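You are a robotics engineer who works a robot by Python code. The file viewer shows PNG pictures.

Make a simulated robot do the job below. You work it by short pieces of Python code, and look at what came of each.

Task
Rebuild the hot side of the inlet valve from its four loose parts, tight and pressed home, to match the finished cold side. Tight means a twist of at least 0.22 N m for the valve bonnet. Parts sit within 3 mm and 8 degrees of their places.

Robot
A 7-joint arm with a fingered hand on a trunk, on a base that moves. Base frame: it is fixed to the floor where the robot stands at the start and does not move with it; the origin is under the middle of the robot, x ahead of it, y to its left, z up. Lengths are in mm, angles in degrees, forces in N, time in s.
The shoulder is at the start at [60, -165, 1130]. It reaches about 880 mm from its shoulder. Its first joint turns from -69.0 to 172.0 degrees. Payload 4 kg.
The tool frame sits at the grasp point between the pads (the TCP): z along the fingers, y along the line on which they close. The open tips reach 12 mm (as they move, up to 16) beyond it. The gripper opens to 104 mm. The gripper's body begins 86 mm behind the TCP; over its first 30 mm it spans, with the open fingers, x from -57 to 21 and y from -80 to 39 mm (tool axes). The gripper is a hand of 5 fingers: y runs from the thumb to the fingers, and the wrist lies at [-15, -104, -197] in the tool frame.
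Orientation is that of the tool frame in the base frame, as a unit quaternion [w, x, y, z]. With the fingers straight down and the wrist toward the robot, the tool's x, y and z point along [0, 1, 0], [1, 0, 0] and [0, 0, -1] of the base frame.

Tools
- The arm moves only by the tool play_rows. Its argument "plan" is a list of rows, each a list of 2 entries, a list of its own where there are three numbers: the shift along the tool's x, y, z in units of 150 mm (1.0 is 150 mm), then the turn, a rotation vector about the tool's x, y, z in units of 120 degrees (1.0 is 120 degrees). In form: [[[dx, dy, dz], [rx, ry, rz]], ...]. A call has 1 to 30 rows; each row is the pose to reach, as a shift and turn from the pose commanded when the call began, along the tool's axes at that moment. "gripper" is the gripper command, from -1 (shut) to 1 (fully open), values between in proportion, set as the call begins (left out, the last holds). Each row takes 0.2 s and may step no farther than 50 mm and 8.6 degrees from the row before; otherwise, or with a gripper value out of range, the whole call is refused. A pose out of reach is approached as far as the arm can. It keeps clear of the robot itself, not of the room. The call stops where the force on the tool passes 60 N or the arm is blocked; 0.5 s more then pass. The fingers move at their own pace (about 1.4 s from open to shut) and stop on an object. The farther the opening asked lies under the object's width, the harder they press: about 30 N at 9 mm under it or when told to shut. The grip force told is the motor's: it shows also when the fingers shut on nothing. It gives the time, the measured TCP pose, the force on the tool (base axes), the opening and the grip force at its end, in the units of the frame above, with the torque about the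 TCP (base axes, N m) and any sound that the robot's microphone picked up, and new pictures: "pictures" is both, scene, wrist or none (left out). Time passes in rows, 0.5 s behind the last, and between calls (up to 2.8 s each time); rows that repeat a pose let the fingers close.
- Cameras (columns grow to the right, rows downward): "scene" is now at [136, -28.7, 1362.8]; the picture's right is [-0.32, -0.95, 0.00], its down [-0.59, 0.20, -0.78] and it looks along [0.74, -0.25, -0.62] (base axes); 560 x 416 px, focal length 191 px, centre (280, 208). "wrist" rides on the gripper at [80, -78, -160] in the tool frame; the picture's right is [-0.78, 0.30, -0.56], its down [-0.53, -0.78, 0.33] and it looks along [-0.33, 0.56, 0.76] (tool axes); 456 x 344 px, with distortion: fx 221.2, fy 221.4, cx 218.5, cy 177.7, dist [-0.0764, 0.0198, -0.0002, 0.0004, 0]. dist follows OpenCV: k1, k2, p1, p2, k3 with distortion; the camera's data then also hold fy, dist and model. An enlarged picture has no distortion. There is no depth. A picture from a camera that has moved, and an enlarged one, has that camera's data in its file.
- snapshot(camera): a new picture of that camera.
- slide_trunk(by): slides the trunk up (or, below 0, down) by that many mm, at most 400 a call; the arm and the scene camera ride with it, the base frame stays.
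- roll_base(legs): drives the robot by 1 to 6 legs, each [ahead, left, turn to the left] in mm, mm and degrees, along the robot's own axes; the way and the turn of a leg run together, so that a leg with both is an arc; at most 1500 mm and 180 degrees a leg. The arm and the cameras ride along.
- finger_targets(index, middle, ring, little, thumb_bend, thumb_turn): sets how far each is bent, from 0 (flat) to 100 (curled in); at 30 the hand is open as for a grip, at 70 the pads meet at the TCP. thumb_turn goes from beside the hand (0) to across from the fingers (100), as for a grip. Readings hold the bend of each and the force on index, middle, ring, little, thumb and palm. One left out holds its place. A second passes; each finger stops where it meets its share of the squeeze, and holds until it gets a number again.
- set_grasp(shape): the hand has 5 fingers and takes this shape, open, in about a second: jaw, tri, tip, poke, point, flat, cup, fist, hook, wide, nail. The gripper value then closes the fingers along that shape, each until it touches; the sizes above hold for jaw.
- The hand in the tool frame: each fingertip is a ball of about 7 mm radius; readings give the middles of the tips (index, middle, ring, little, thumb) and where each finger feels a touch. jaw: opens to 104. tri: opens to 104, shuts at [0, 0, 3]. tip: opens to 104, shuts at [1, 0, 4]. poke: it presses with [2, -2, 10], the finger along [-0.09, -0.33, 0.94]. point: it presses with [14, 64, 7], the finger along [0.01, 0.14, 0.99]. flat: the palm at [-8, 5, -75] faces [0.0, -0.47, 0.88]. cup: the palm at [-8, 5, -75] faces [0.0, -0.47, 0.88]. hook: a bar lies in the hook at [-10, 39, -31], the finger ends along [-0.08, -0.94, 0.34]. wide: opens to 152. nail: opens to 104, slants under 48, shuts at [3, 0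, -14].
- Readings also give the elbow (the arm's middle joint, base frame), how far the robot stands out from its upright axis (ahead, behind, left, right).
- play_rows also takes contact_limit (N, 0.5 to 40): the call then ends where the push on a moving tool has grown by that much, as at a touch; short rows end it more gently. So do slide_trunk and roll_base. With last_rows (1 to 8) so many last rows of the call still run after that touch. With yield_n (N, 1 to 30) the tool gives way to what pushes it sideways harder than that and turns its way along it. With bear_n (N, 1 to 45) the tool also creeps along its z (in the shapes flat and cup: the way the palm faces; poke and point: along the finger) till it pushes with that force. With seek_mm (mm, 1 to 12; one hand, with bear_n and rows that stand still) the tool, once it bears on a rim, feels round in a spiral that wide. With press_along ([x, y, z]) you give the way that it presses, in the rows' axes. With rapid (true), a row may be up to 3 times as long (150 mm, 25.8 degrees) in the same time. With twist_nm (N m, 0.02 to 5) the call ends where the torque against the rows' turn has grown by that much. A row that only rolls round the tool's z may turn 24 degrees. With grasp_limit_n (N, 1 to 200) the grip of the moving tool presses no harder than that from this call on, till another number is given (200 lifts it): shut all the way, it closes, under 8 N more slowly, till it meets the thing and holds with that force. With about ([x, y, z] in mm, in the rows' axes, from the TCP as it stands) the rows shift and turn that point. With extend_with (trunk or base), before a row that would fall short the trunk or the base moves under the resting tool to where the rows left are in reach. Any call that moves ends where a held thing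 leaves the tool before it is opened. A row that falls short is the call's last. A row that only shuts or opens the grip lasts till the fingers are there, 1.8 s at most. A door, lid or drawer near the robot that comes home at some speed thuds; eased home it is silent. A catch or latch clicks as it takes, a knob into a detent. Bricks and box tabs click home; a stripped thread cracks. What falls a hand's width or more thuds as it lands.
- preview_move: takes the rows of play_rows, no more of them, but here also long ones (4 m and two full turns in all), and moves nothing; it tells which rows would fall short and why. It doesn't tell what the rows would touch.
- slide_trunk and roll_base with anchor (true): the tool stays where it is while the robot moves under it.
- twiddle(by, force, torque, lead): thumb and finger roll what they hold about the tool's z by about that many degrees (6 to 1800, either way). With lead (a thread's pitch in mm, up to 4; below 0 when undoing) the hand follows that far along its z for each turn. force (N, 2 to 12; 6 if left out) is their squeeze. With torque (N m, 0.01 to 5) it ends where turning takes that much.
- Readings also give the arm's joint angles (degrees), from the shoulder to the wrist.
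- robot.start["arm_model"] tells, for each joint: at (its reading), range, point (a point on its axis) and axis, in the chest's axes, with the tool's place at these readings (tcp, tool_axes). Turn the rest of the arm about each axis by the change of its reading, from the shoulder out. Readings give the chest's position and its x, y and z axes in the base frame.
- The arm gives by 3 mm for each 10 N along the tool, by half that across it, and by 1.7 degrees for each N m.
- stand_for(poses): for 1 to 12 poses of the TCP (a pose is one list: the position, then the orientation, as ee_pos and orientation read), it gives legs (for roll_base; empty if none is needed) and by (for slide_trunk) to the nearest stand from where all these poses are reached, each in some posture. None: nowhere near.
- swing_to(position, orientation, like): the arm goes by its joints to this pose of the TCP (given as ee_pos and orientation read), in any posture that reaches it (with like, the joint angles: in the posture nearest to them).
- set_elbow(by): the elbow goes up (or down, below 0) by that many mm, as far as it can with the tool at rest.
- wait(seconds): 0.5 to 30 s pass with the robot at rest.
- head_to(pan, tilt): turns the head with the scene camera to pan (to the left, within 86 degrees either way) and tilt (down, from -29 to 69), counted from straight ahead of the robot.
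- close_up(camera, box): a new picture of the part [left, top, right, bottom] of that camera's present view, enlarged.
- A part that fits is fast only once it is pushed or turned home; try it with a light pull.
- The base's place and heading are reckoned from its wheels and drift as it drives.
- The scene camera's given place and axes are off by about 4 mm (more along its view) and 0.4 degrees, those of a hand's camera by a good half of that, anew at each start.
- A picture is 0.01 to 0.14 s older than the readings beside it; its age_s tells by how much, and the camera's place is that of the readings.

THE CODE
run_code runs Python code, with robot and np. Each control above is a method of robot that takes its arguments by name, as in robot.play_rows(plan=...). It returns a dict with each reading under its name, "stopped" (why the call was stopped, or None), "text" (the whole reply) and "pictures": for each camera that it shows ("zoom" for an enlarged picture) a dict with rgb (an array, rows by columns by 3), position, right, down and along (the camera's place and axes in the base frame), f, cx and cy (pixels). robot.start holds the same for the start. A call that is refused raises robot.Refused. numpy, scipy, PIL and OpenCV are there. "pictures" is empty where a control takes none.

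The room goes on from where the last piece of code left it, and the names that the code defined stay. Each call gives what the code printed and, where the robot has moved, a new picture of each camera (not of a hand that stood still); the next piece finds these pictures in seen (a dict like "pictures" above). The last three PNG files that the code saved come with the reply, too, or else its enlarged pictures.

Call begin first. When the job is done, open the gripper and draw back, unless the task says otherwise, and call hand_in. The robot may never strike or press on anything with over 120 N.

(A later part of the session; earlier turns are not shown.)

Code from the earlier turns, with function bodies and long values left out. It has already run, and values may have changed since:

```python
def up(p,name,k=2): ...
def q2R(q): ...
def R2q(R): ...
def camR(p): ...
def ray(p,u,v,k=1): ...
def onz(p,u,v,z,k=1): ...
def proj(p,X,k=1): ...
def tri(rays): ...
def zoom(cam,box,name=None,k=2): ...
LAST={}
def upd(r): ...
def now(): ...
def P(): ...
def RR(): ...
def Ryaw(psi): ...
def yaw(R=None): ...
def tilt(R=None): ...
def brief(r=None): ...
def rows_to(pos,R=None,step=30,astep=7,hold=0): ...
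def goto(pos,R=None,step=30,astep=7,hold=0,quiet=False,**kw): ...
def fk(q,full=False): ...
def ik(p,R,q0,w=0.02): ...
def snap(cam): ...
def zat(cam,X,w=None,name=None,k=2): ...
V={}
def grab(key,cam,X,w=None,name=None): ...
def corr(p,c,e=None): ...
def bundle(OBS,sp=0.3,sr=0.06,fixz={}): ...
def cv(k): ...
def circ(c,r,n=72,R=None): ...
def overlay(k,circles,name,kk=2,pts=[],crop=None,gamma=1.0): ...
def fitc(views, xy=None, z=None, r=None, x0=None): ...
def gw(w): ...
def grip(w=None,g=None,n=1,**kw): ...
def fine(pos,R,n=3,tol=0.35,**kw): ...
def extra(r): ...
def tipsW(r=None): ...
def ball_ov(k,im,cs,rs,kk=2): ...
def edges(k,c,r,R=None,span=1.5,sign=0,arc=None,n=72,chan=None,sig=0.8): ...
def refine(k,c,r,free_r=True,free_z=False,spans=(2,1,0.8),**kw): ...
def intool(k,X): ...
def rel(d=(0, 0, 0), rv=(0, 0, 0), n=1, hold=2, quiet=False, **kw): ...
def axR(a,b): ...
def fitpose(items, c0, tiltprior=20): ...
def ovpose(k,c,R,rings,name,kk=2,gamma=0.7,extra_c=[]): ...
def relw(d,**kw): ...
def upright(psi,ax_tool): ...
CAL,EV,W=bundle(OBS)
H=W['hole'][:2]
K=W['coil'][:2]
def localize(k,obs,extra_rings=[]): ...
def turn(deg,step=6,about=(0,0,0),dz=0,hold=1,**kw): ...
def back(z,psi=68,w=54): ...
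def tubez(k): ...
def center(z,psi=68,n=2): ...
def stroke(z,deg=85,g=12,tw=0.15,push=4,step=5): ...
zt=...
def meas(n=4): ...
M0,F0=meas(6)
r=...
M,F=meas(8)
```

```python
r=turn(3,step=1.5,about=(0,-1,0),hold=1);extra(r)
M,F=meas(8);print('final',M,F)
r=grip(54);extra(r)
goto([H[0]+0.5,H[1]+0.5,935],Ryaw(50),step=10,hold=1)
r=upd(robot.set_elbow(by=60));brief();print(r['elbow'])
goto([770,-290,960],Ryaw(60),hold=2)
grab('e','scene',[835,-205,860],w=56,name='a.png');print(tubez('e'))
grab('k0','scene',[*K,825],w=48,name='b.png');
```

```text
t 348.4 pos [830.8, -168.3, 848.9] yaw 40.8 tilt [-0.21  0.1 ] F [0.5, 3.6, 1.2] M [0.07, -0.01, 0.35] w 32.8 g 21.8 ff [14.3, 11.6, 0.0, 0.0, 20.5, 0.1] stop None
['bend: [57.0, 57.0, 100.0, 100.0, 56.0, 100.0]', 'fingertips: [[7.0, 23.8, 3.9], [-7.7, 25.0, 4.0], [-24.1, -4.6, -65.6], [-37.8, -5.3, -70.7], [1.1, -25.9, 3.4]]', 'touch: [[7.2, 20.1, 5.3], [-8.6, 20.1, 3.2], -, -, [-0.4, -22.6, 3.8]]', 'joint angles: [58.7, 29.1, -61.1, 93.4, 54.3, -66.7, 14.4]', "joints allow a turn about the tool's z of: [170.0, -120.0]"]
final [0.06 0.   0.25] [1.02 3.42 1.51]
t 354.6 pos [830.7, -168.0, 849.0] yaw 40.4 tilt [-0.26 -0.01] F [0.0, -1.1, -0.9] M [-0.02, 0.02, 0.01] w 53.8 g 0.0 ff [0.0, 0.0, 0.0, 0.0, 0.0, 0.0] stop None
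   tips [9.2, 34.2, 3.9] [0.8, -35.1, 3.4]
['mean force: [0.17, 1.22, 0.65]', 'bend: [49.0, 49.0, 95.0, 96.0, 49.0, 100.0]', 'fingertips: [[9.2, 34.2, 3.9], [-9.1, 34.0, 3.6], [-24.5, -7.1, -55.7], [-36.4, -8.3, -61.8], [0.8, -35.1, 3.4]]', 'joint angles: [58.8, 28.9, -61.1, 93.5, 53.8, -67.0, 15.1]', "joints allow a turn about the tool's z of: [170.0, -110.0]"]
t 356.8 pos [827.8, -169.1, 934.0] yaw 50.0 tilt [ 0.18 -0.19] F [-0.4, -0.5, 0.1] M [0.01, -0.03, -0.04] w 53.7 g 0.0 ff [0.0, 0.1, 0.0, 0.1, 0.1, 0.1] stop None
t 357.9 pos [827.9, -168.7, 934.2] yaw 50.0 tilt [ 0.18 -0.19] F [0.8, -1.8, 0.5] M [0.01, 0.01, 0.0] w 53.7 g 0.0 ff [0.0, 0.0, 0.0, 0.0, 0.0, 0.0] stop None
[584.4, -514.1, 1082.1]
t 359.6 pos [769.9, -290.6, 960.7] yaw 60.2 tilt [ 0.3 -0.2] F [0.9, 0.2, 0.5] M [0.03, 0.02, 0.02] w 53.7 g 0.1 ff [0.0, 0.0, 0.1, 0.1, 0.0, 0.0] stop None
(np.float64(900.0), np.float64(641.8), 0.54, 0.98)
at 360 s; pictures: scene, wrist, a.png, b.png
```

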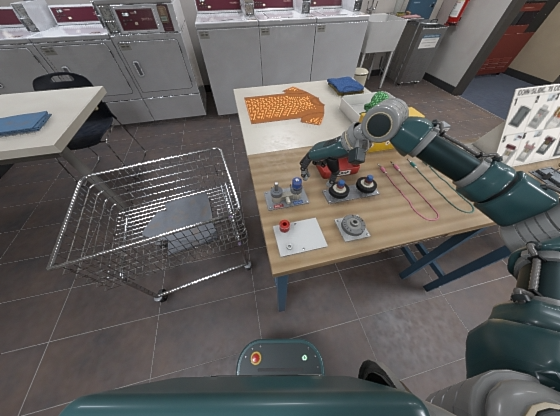

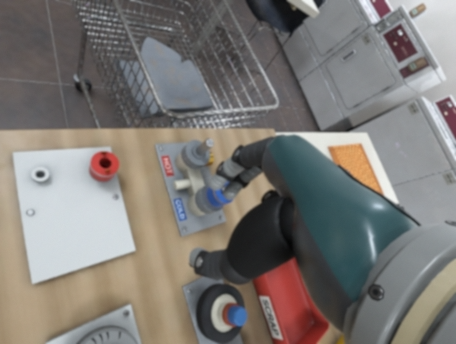

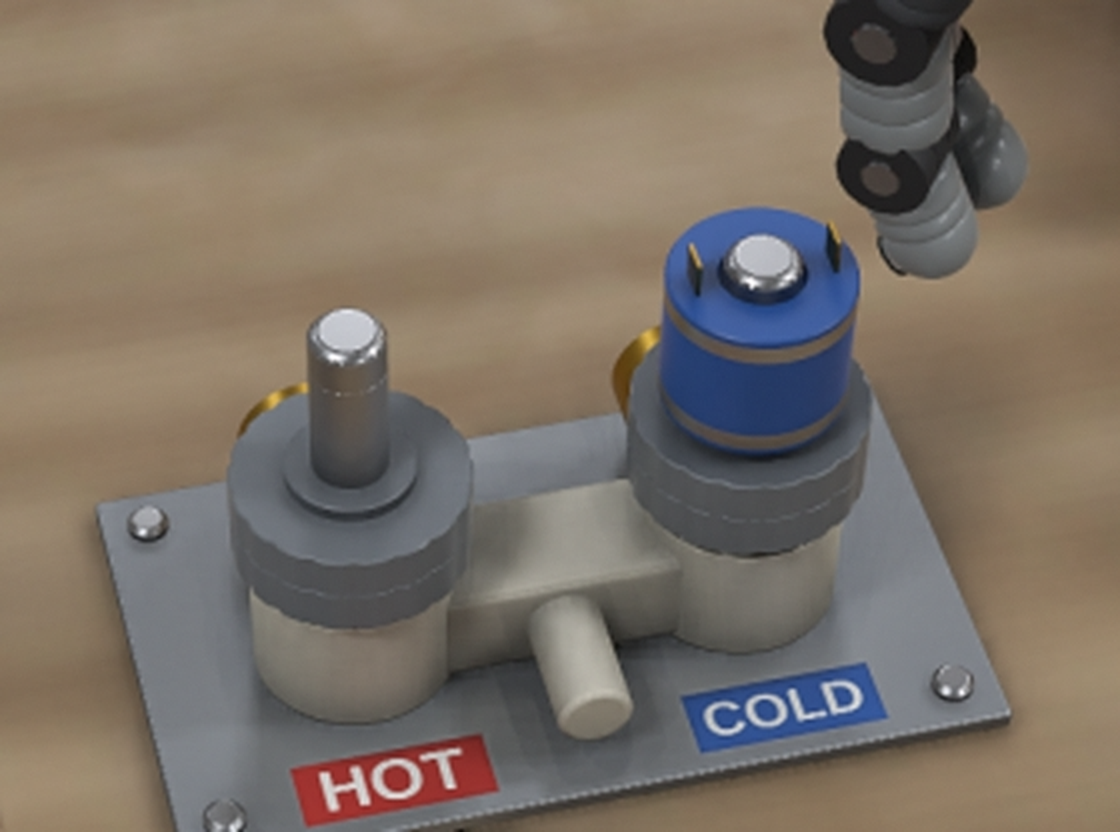

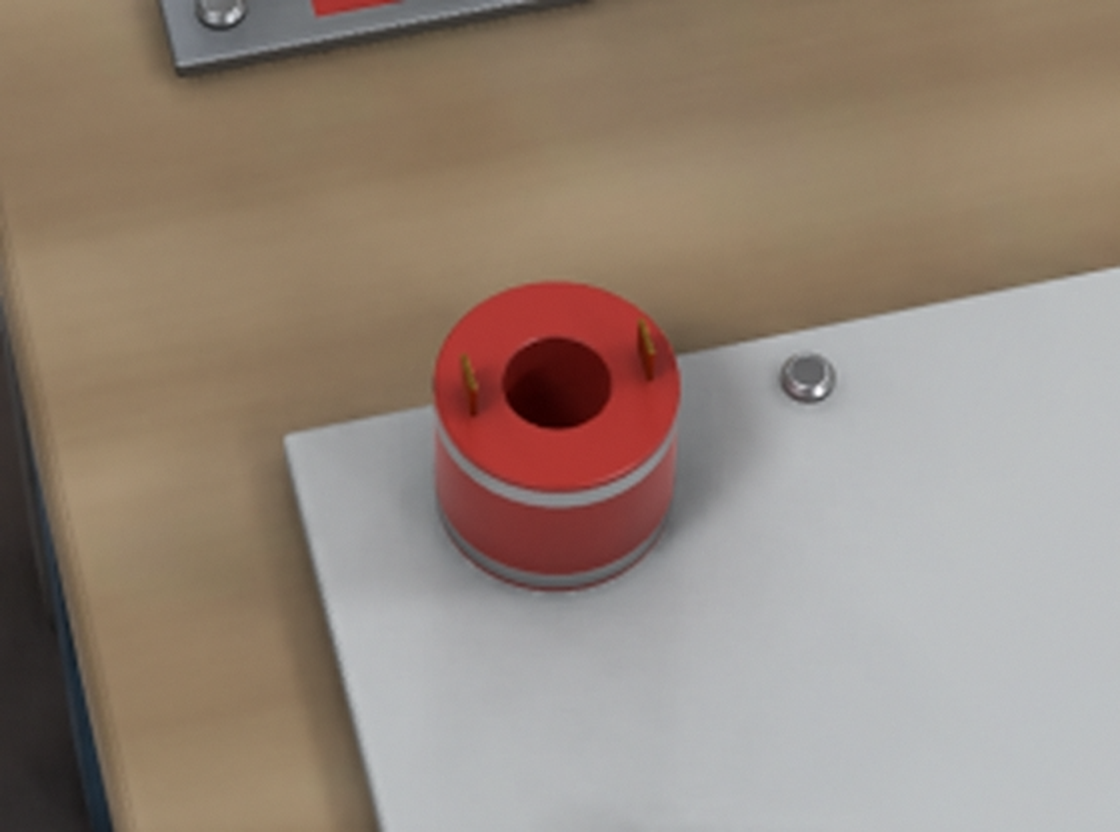

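```python
KNOWN=('t','ee_pos','orientation','wrist_force','moment','width','grasp_force','shape','finger forces','elbow','trunk travel left (down, up)','robot x, y, heading','stands out','chest position','chest axes','head pan, tilt','mean force','bend','fingertips','touch','joint angles',"joints allow a turn about the tool's z of")
def upd(r):
    LAST.update({k:v for k,v in r.items() if k!='pictures'})
    o=[l for l in r['text'].split('\n') if l.split(':')[0] not in KNOWN]
    if o: print('  >>',o)
    return r
localize('e',dict(sBL=(147,521),BL=(96,505),sFR=(953,681),hTL=(292,768),hTR=(483,735),hBR=(497,791),hBL=(306,825),cTL=(682,695),cBL=(701,751)))
def zon(k,xy,v):
    zs=np.linspace(820,920,2001);uv=proj(cv(k),np.c_[np.tile(xy,(2001,1)),zs],2);return zs[np.argmin(np.abs(uv[:,1]-v))]
print('hot tube top',zon('e',H,327),'cold',zon('e',W['coldtop'][:2],255))
goto([H[0]+0.4,H[1]+0.6,935],Ryaw(68),hold=1)
goto([H[0]+0.4,H[1]+0.6,852],Ryaw(68),step=10,hold=2)
center(848.3,psi=68,n=3)
grab('g0','scene',[*H,850],w=36,name='a.png',)
grip(g=-1,n=5,grasp_limit_n=28)
M,F=meas();print(M,F)
for i in range(10):
    r=turn(2,step=1,about=(0,-1,0),hold=1,)
    M,F=meas(3);print('   yaw %.1f'%yaw(),'Mz %.3f'%(M[2]),F)
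    if M[2]>0.235: break
grab('g1','scene',[*H,850],w=36,name='b.png');
```

```text
e E [ 0.03  0.14 -0.28  0.03  0.01 -0.03] rms px 0.96
hot tube top 888.75 cold 888.4
t 361.1 pos [830.1, -170.7, 934.8] yaw 68.1 tilt [-0.18  0.27] F [0.6, -0.6, -0.9] M [-0.04, 0.02, -0.02] w 53.7 g 0.1 ff [0.0, 0.0, 0.0, 0.0, 0.0, 0.0] stop None
t 363.4 pos [829.5, -168.7, 851.5] yaw 68.1 tilt [-0.29  0.29] F [0.1, -0.3, -0.2] M [0.0, 0.0, 0.01] w 53.7 g 0.0 ff [0.0, 0.0, 0.0, 0.0, 0.0, 0.1] stop None
t 365.6 pos [828.6, -168.7, 848.6] yaw 67.7 tilt [-0.27 -0.18] F [0.2, 1.0, 0.3] M [0.01, 0.01, 0.0] w 53.7 g 0.1 ff [0.0, 0.0, 0.0, 0.1, 0.0, 0.1] stop None
t 367.5 pos [828.5, -168.4, 848.9] yaw 67.7 tilt [-0.27 -0.18] F [-0.5, 2.2, 0.5] M [0.0, 0.0, 0.01] w 33.6 g 19.6 ff [9.5, 9.4, 0.0, 0.1, 18.1, 0.1] stop None
   tips [8.3, 24.3, 3.8] [-0.3, -25.6, 3.5]
[-0.01  0.    0.03] [0.19 1.65 0.83]
t 370.4 pos [828.5, -168.7, 849.0] yaw 65.8 tilt [-0.36 -0.04] F [-0.4, 2.1, 1.9] M [-0.02, -0.01, 0.02] w 30.3 g 27.6 ff [13.5, 14.9, 0.1, 0.0, 27.0, 0.0] stop None
   yaw 65.9 Mz 0.030 [-0.15  2.16  1.61]
t 372.6 pos [828.2, -169.3, 848.4] yaw 63.8 tilt [-0.36 -0.03] F [-1.1, 2.9, 2.1] M [0.01, 0.05, 0.19] w 31.0 g 28.0 ff [16.5, 15.5, 0.0, 0.0, 28.1, 0.0] stop None
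   yaw 63.8 Mz 0.213 [-0.42  2.69  1.48]
t 375.0 pos [828.5, -169.4, 848.5] yaw 62.1 tilt [-0.22  0.06] F [-1.9, 1.7, 2.0] M [-0.02, -0.01, 0.28] w 30.4 g 28.0 ff [16.1, 13.9, 0.0, 0.0, 28.1, 0.0] stop None
   yaw 62.1 Mz 0.270 [-1.57  1.15  1.4 ]
at 377 s; pictures: scene, wrist, a.png, b.png
```

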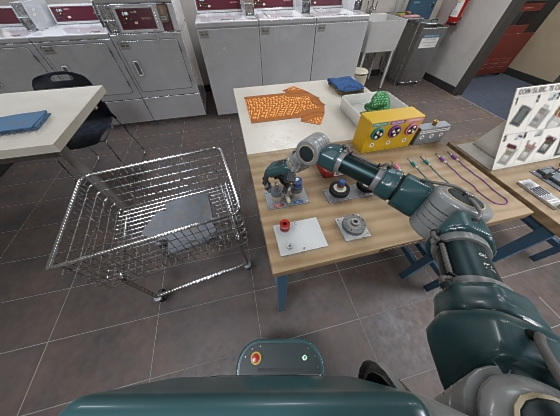

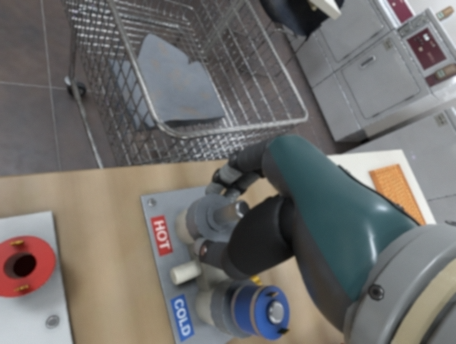

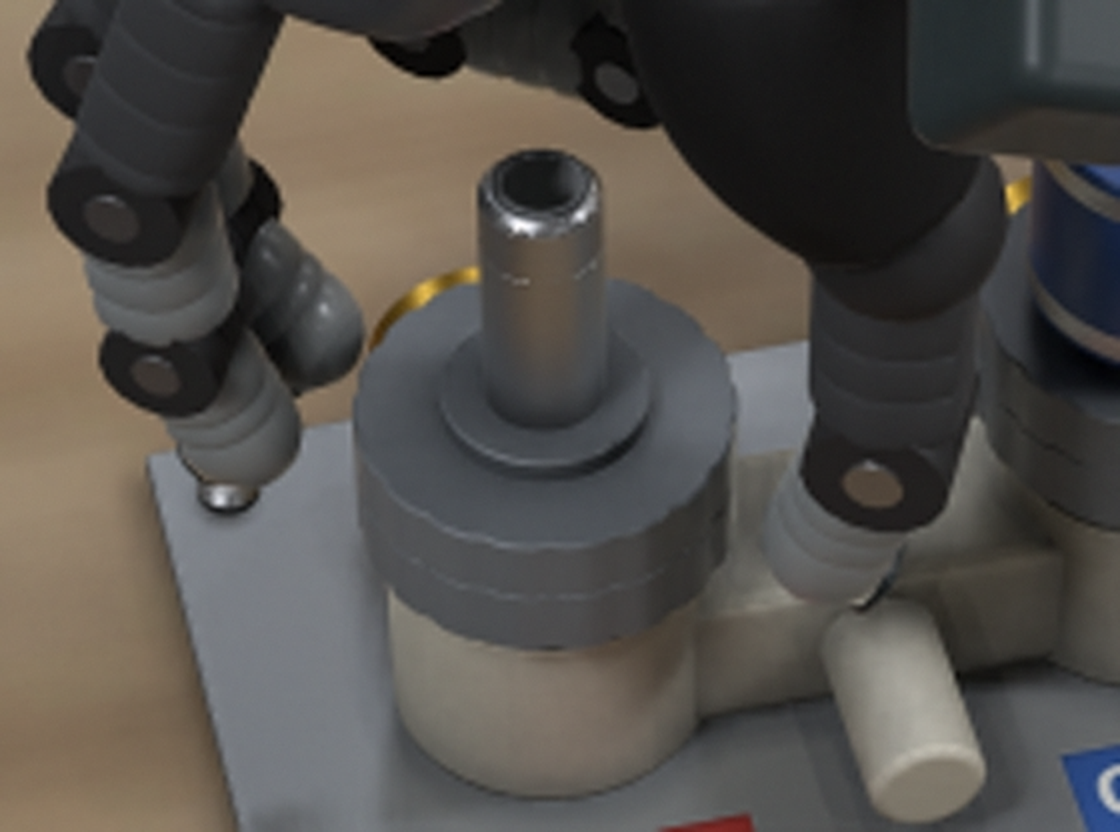

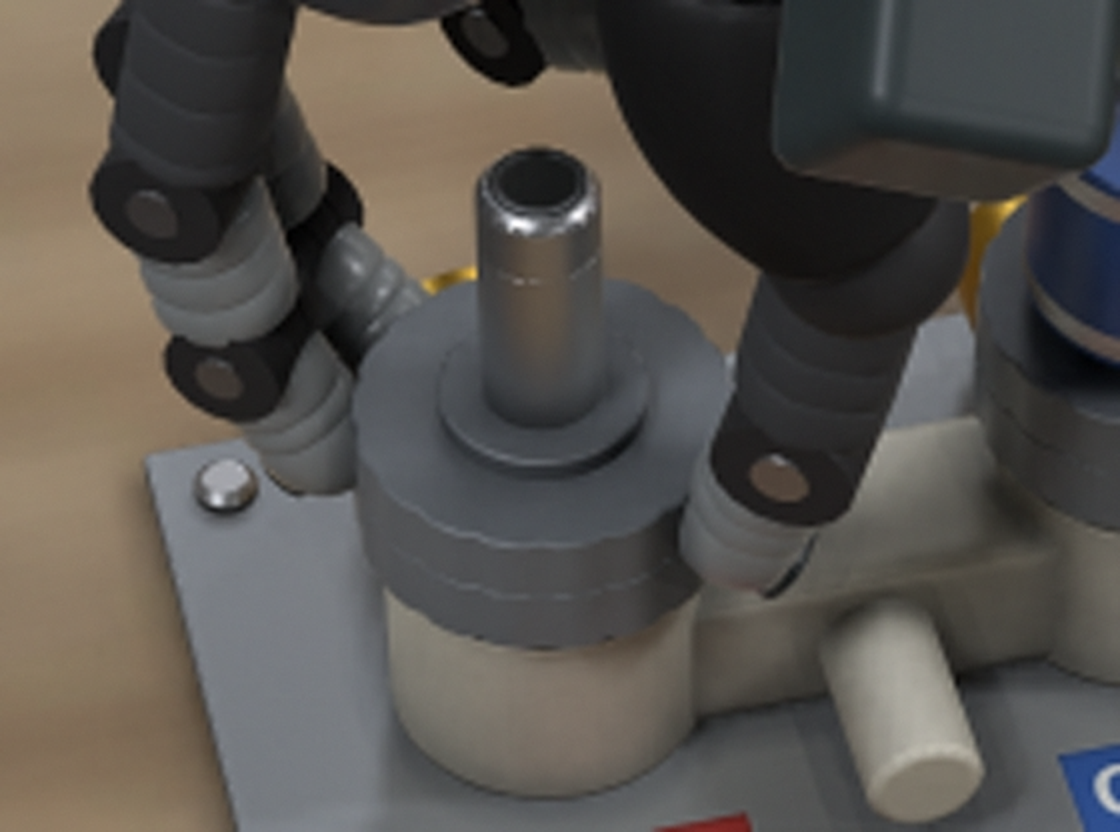

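```python
M,F=meas(6);print('hold',M,F)
if M[2]<0.28:
    r=turn(1.5,step=0.75,about=(0,-1,0),hold=1)
    M,F=meas(6);print('hold',M,F)
grab('g2','scene',[*H,850],w=36,name='b.png');
r=grip(54)
goto([H[0]+0.5,H[1]+0.5,935],Ryaw(62),step=10,hold=1)
```

```text
hold [-0.07  0.06  0.27] [0.86 0.29 1.43]
t 380.4 pos [828.7, -168.5, 848.0] yaw 60.7 tilt [-0.47  0.01] F [1.4, -0.2, 1.6] M [-0.01, 0.05, 0.3] w 30.5 g 27.0 ff [16.3, 13.2, 0.1, 0.0, 28.2, 0.0] stop None
hold [-0.04  0.03  0.29] [ 1.1  -0.69  1.54]
t 384.9 pos [828.7, -168.4, 847.4] yaw 60.2 tilt [-0.33  0.09] F [-0.1, -0.2, -0.1] M [-0.02, 0.01, 0.01] w 54.0 g 0.0 ff [0.1, 0.1, 0.0, 0.0, 0.1, 0.0] stop None
   tips [9.4, 34.1, 3.7] [0.0, -35.4, 3.1]
t 387.2 pos [828.9, -170.6, 935.6] yaw 62.2 tilt [-0.03 -0.11] F [0.1, -0.2, 0.1] M [0.02, -0.01, -0.03] w 54.0 g 0.1 ff [0.0, 0.0, 0.0, 0.0, 0.1, 0.0] stop None
at 387 s; pictures: scene, wrist, b.png
```

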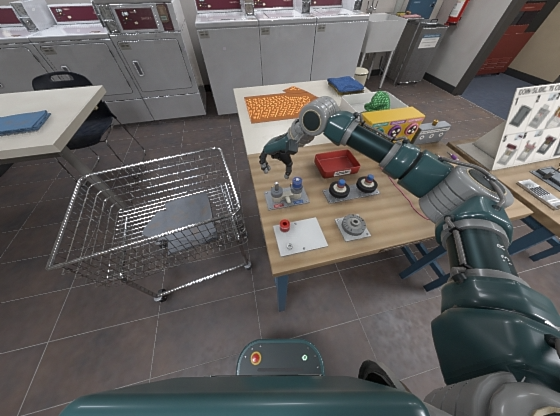

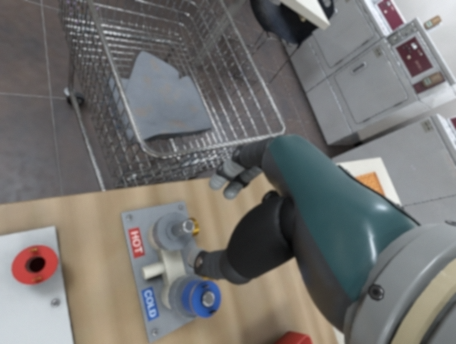

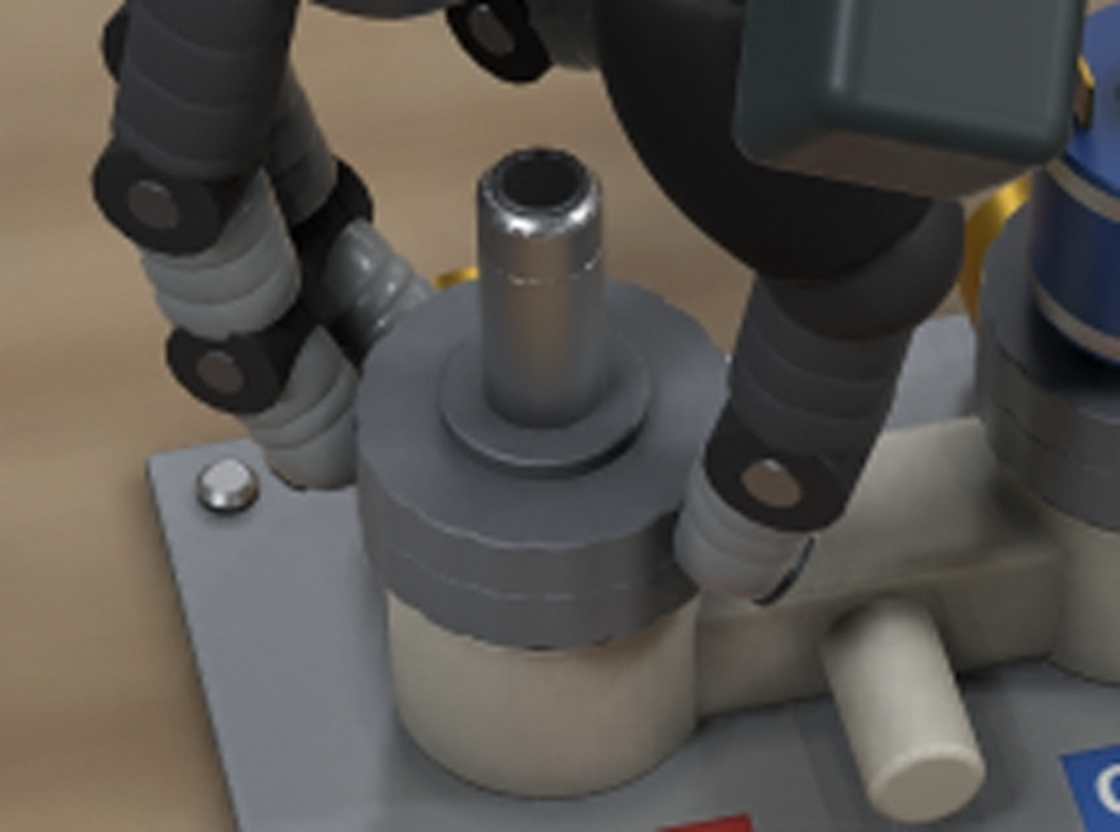

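```python
def ang(a,b): d=np.array(a)-b;return round(float(np.degrees(np.arctan2(d[1],d[0]))),1),round(float(np.linalg.norm(d)),1),(a+b)/2
print('red',ang(onz(cv('k0'),474,405,834.6,2),onz(cv('k0'),651,370,834.6,2)))
print('blue',ang(onz(cv('e'),697,287,884.3,2),onz(cv('e'),834,263,884.3,2)))
print('valve axis',ang(W['hole'],W['coldtop']*[1,1,0]+[0,0,W['hole'][2]]))
grip(48)
goto([K[0],K[1],935],Ryaw(64),hold=1)
goto([K[0],K[1],865],Ryaw(64),step=12,hold=3)
grab('k1','wrist',[*K,828],w=120,name='a.png');grab('k2','scene',[*K,840],w=66,name='b.png');
```

```text
red (102.4, 25.1, array([ 698.61, -197.15,  834.6 ]))
blue (102.9, 24.7, array([ 844.99, -242.77,  884.3 ]))
valve axis (103.0, 74.3, array([ 837.34, -205.99,  840.58]))
t 388.1 pos [829.0, -170.5, 935.5] yaw 62.2 tilt [-0.05 -0.22] F [-1.0, 1.0, -1.4] M [-0.02, -0.03, -0.01] w 47.1 g 0.1 ff [0.0, 0.0, 0.0, 0.0, 0.0, 0.0] stop None
   tips [8.1, 30.5, 3.9] [0.0, -31.3, 2.3]
t 389.7 pos [700.0, -194.8, 933.5] yaw 63.9 tilt [0.28 0.17] F [-0.1, -1.2, -0.5] M [0.0, 0.0, 0.02] w 47.4 g 0.1 ff [0.1, 0.0, 0.0, 0.1, 0.0, 0.1] stop None
t 391.5 pos [699.4, -196.1, 866.4] yaw 63.9 tilt [0.14 0.09] F [-0.1, 0.3, -0.7] M [-0.02, -0.03, 0.02] w 47.4 g 0.0 ff [0.0, 0.1, 0.0, 0.0, 0.0, 0.1] stop None
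at 392 s; pictures: scene, wrist, a.png, b.png
```

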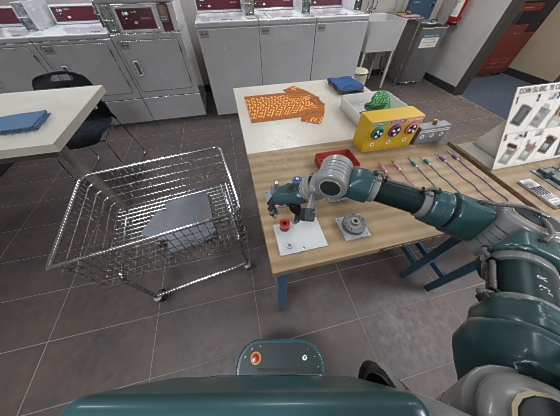

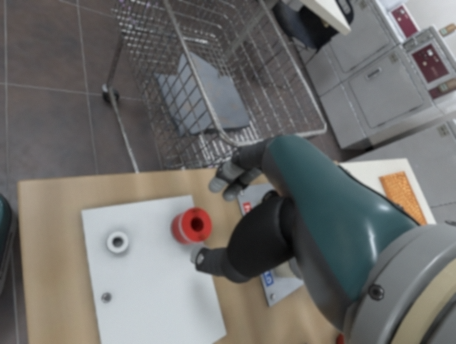

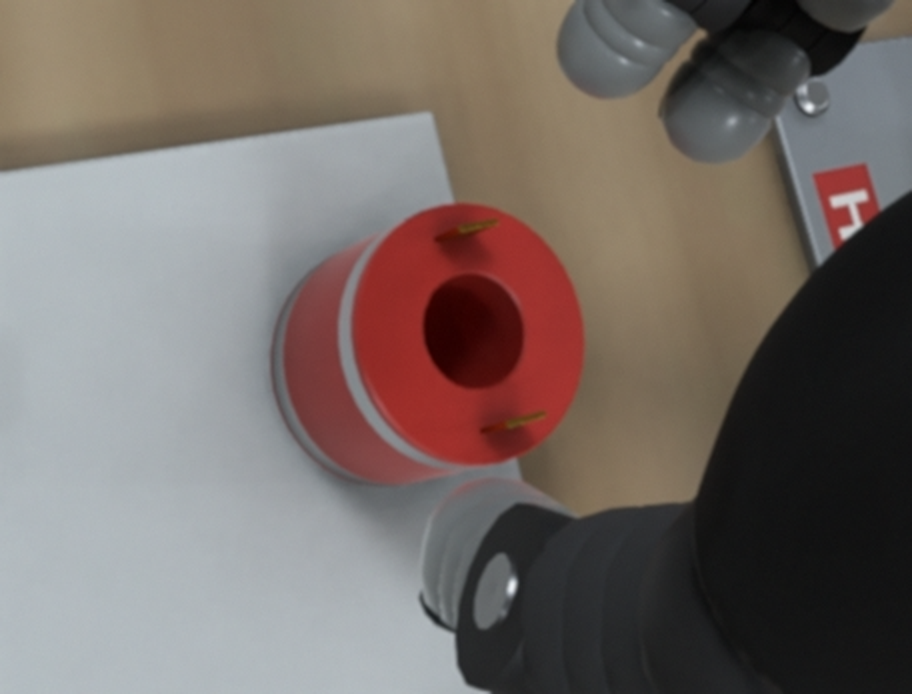

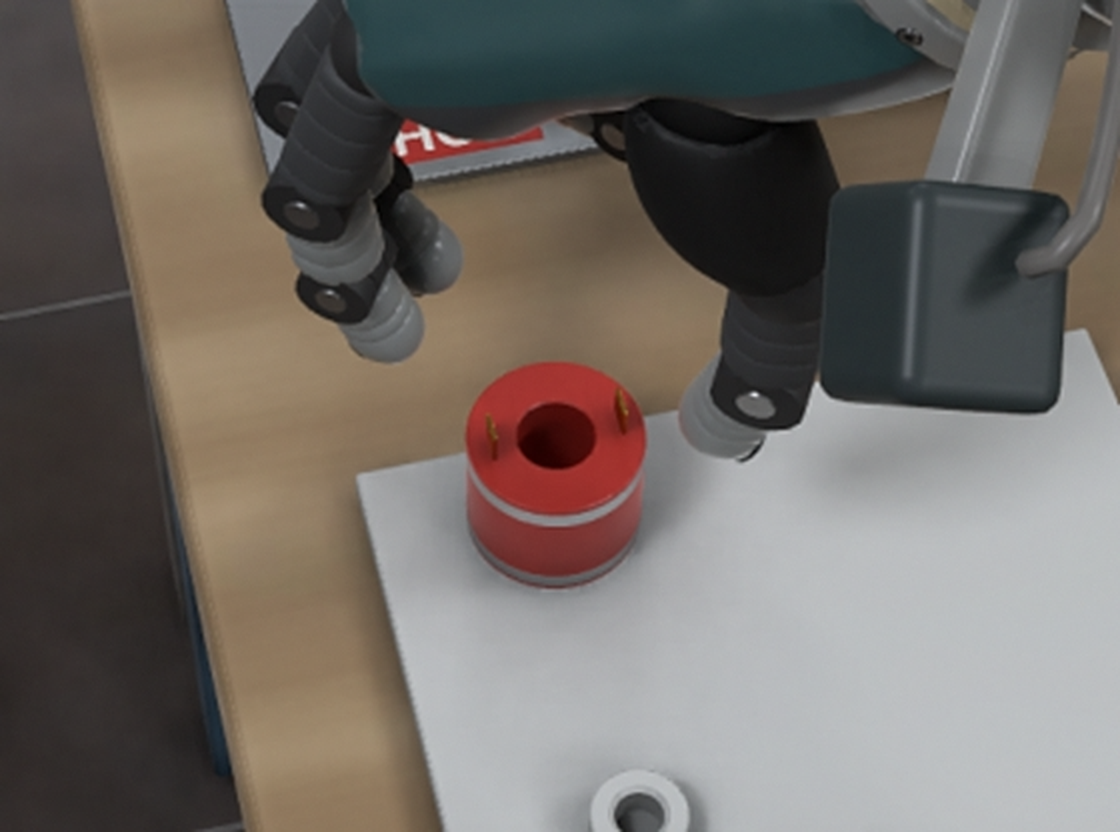

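```python
X=onz(cv('k1'),474,331,834.6,2);o=intool('k1',X);print(X,o)
r=rel([o[0]-0.3,o[1]+0.8,P()[2]-825.0],n=14,hold=1,contact_limit=5)
r=grip(g=-1,n=4,grasp_limit_n=14);print(r['touch'])
now();brief()
r=rel([0,0,-24],n=4,hold=1)
rel([0,0,-85],n=6,hold=1)
goto([780,-185,935],Ryaw(64),step=20,hold=3);now();brief()
grab('k3','wrist',P()+[0,0,0],w=110,name='a.png');grab('k4','scene',P()+[0,0,0],w=56,name='b.png');
```

```text
[ 698.71 -196.    834.6 ] [ 0.71 -0.29 31.8 ]
t 394.7 pos [698.9, -195.9, 825.9] yaw 63.9 tilt [0.14 0.09] F [-0.1, -0.2, 0.1] M [0.0, 0.02, 0.02] w 47.4 g 0.1 ff [0.0, 0.0, 0.1, 0.1, 0.0, 0.1] stop None
t 396.6 pos [699.0, -195.9, 825.8] yaw 63.9 tilt [0.14 0.09] F [0.5, 0.6, 0.5] M [0.03, 0.0, -0.01] w 25.1 g 14.0 ff [6.4, 6.0, 0.1, 0.1, 13.4, 0.1] stop None
   tips [9.9, 17.7, 4.3] [0.3, -21.6, 3.8]
[[8.1, 14.0, 4.2], [-7.1, 15.2, 4.1], None, None, [0.0, -17.2, 2.4]]
t 397.1 pos [698.9, -195.9, 825.8] yaw 63.9 tilt [0.14 0.09] F [-0.2, 0.5, 0.0] M [-0.01, 0.0, 0.0] w 25.0 g 13.6 ff [6.5, 5.9, 0.0, 0.0, 13.4, 0.0] stop None
t 398.2 pos [698.7, -196.5, 848.4] yaw 63.9 tilt [0.14 0.09] F [1.0, 0.2, -0.7] M [0.01, 0.03, 0.0] w 24.7 g 13.8 ff [6.7, 6.1, 0.0, 0.1, 13.5, 0.0] stop None
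t 399.8 pos [699.7, -195.6, 934.7] yaw 63.9 tilt [0.14 0.09] F [-0.1, 0.1, -1.2] M [0.01, -0.01, -0.03] w 24.6 g 13.9 ff [6.7, 6.1, 0.1, 0.0, 13.4, 0.1] stop None
t 401.5 pos [779.4, -184.6, 933.4] yaw 63.9 tilt [0. 0.] F [-0.1, 0.5, -0.9] M [-0.03, -0.01, 0.0] w 24.3 g 14.4 ff [7.1, 7.0, 0.1, 0.0, 13.6, 0.0] stop None
t 402.0 pos [779.3, -184.5, 933.4] yaw 63.9 tilt [0. 0.] F [-0.6, 0.1, -0.1] M [0.0, -0.01, -0.01] w 24.3 g 13.7 ff [7.2, 6.9, 0.0, 0.0, 13.7, 0.0] stop None
at 402 s; pictures: scene, wrist, a.png, b.png
```

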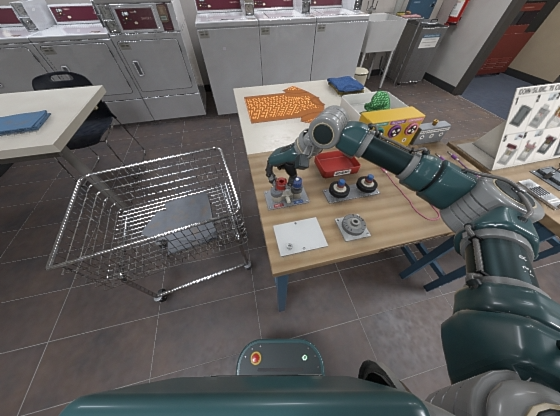

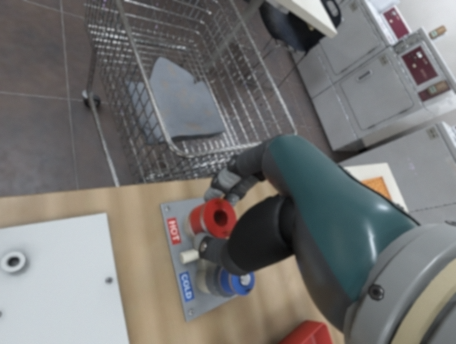

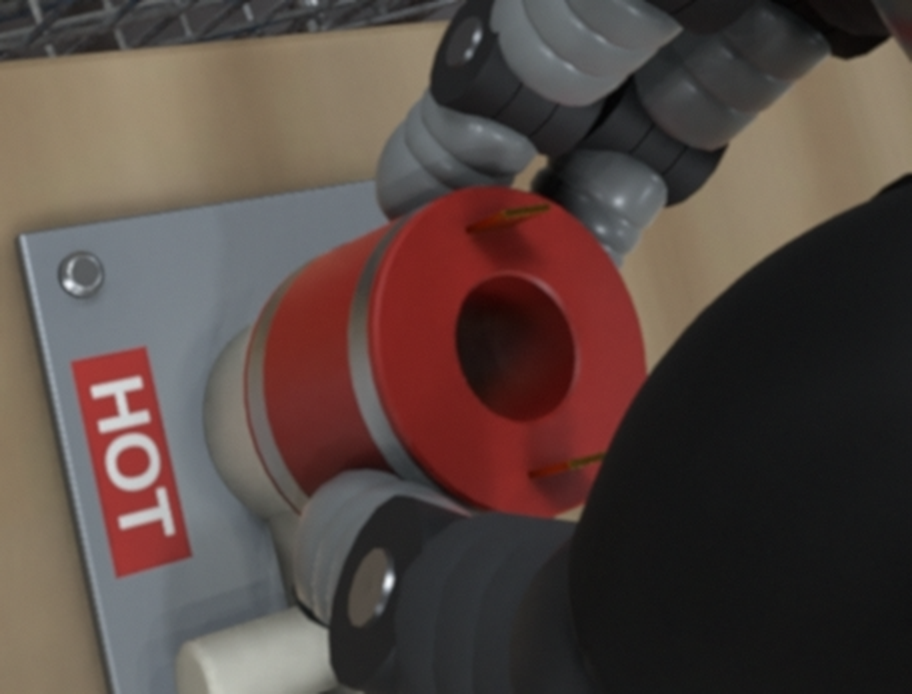

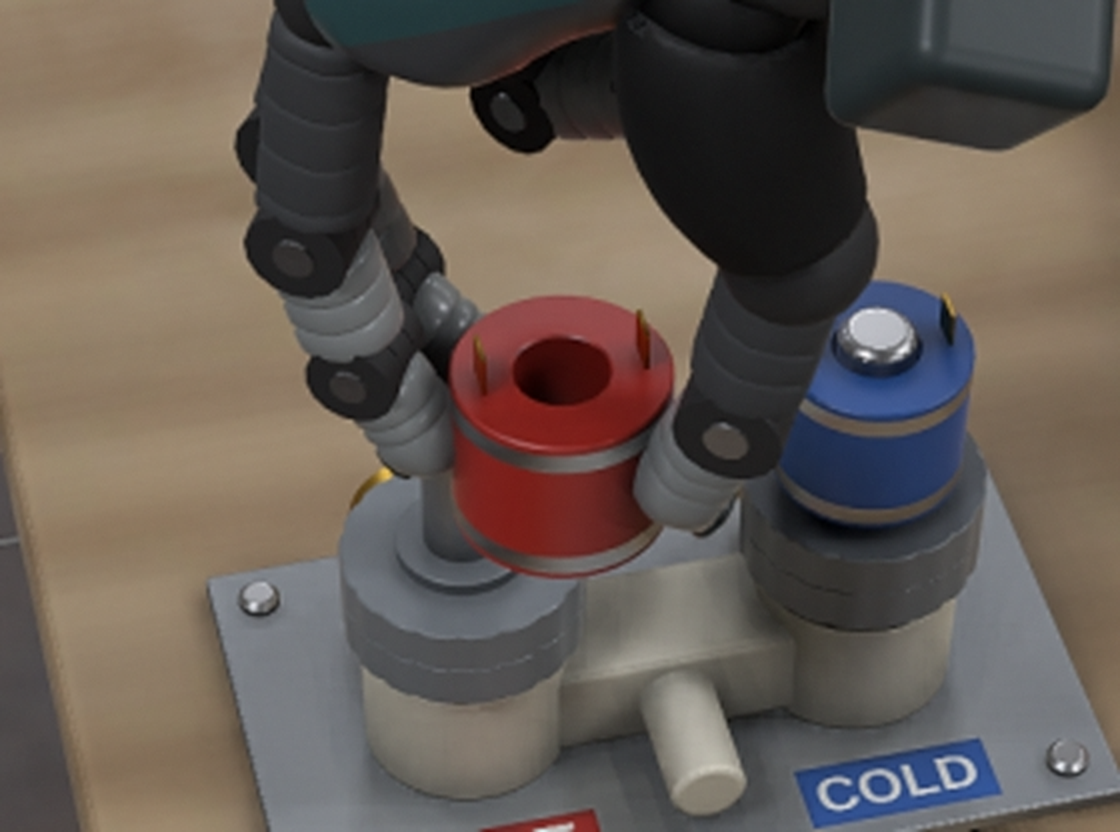

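```python
ck,Rk=fitpose([('k3',28,7.4,[(455,340),(475,285),(515,274),(576,355),(530,421),(480,400)]),('k3',27.6,17,[(490,186),(570,215),(645,360),(540,517)]),('k3',0.5,17,[(245,385),(262,305),(270,470)]),
 ('k4',28,7.4,[(513,371),(612,371),(562,336),(562,405)]),('k4',27.6,17,[(450,374),(674,374),(562,296)]),('k4',0.5,17,[(560,578),(490,558),(630,558)])],P()+[0,0,-19])
kb=intool('k3',ck);ka=V['k3']['Rt'].T@Rk[:,2];print(kb,np.degrees(ka))
zt_=(ck+Rk[:,2]*28)[2]
print('terminals',ang(onz(cv('k4'),481,384,zt_,2),onz(cv('k4'),644,359,zt_,2)),ang(onz(cv('k3'),478,229,zt_,2),onz(cv('k3'),541,472,zt_,2)))
KR=[(28,7.4),(27.6,17),(0.5,17)]
ovpose('k3',ck,Rk,KR,'c.png')
R=upright(64,ka)
goto(np.r_[H,915]-R@kb,R,step=15,hold=2)
goto(np.r_[H,894]-R@kb,R,step=6,hold=3)
now();brief()
grab('m1','wrist',[*H,880],w=160,name='a.png');grab('m2','scene',[835,-195,875],w=66,name='b.png');
```

```text
rms mm 0.25 c [ 781.15 -186.1   914.45] axis tilt deg (x,y) [ 0.28 -1.78]
[-2.37 -0.62 18.95] [ -1.04  -1.48 -57.27]
terminals (101.4, 25.1, array([ 780.66, -187.28,  942.44])) (102.3, 25.3, array([ 780.55, -187.06,  942.44]))
t 403.3 pos [827.8, -168.1, 935.5] yaw 63.9 tilt [ 0.11 -1.55] F [0.0, 0.6, 0.1] M [-0.01, -0.03, -0.01] w 23.8 g 14.1 ff [6.9, 7.8, 0.0, 0.1, 14.0, 0.0] stop None
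t 404.8 pos [826.5, -166.1, 912.0] yaw 64.3 tilt [ 0.01 -2.  ] F [-0.8, -0.7, -0.7] M [0.02, -0.01, 0.02] w 24.1 g 13.9 ff [7.3, 6.9, 0.1, 0.1, 13.5, 0.0] stop None
t 405.3 pos [826.6, -166.2, 912.1] yaw 64.3 tilt [ 0.01 -2.  ] F [1.1, 0.3, -0.7] M [0.0, 0.01, 0.01] w 24.1 g 14.1 ff [7.3, 6.9, 0.0, 0.1, 13.6, 0.1] stop None
at 405 s; pictures: scene, wrist, c.png, a.png, b.png
```

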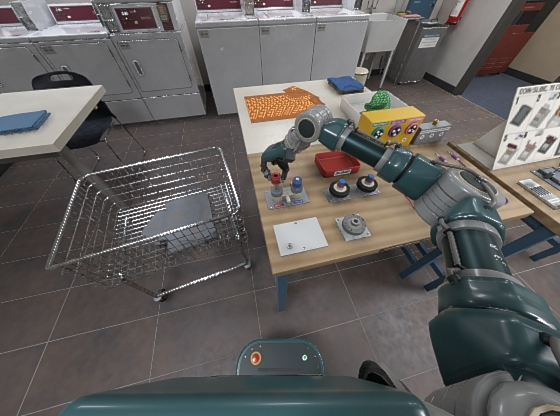

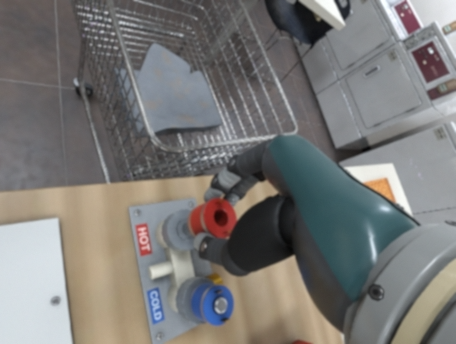

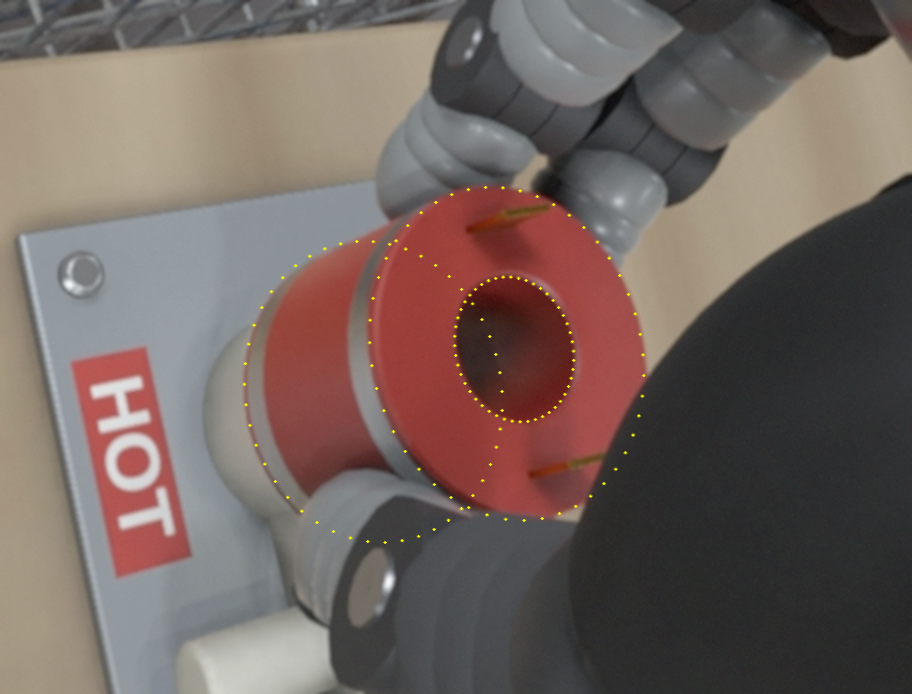

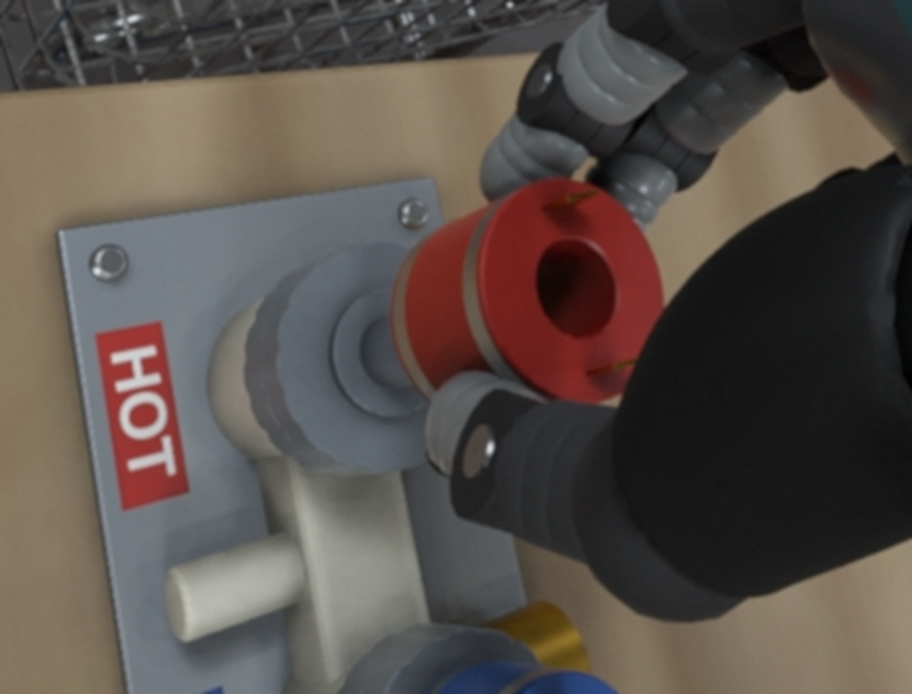

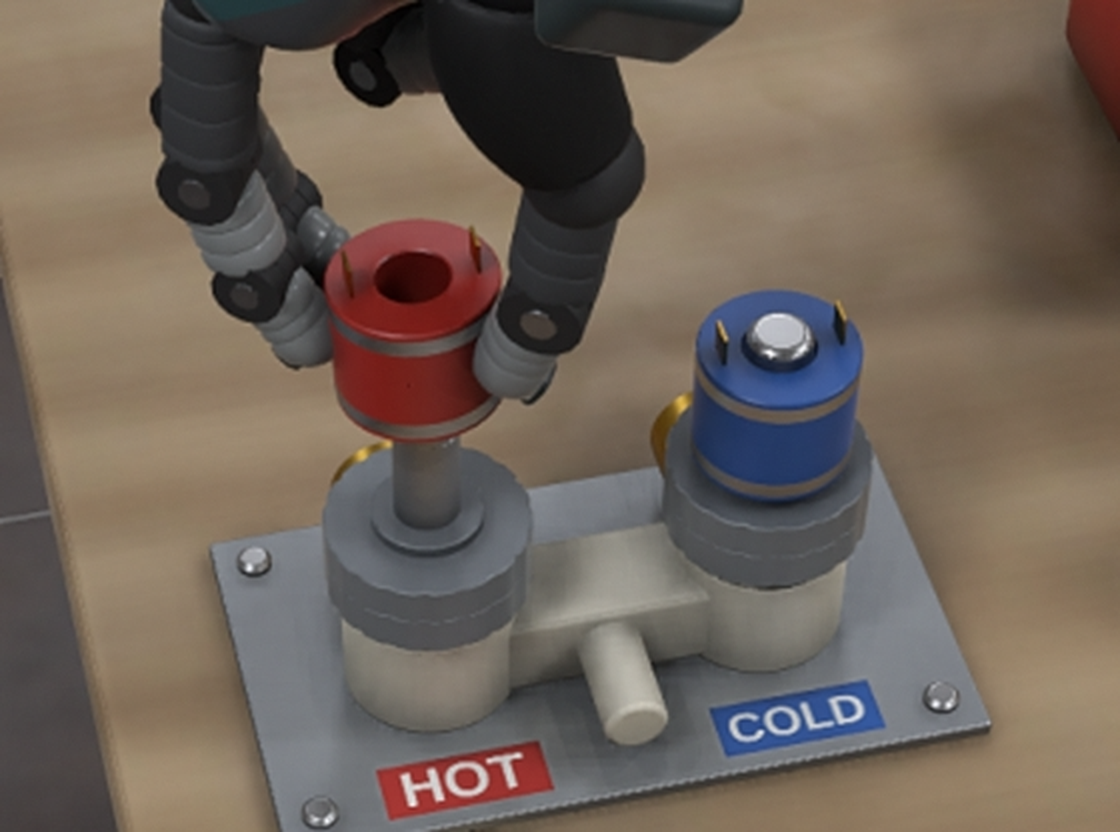

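```python
localize('m1',dict(sFL=(108,262),FL=(59,230),sBL=(414,211),BL=(433,178),hBL=(95,334),hTL=(161,321),hTR=(189,492),hBR=(124,511)))
localize('m2',dict(sBL=(254,559),BL=(210,546),sFL=(320,810),sFR=(940,694),hTL=(377,769),hTR=(540,741),hBR=(553,789),hBL=(389,818),cTL=(710,709),cBL=(727,756),coldtop=(779,330)))
ck,Rk=fitpose([('m1',28,7.4,[(537,283),(550,247),(575,240),(616,295),(585,337),(553,322)]),('m1',27.6,17,[(558,178),(615,198),(663,295),(592,403)]),('m1',0.5,17,[(391,312),(403,262),(410,375)]),
 ('m2',28,7.4,[(375,277),(451,277),(413,251),(413,303)]),('m2',27.6,17,[(325,279),(501,277),(413,220)]),('m2',0.5,17,[(420,442),(362,428),(475,425)])],P()+[0,0,-19])
print('off',ck[:2]-H,intool('m1',ck))
cb,Rb=fitpose([('m1',21,12,[(333,355),(345,312),(375,292),(355,400),(395,417)]),('m2',21,12,[(372,512),(483,512),(428,549)])],np.r_[H,835.3],tiltprior=0.05);print(cb[:2]-H)
ovpose('m1',ck,Rk,KR,'a.png',extra_c=[([*H,856.5],12)]);ovpose('m2',ck,Rk,KR,'b.png',extra_c=[([*H,856.5],12)])
```

```text
m1 E [ 0.11 -0.26  0.19  0.   -0.08 -0.21] rms px 0.89
m2 E [-0.14 -0.01 -0.26  0.08 -0.02 -0.08] rms px 0.96
rms mm 0.34 c [ 827.   -168.94  893.19] axis tilt deg (x,y) [0.63 1.18]
off [-1.99  0.84] [-1.26 -1.7  18.99]
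rms mm 0.29 c [ 829.06 -170.08  834.98] axis tilt deg (x,y) [-0.  0.]
[ 0.07 -0.31]
at 405 s; pictures: a.png, b.png
```

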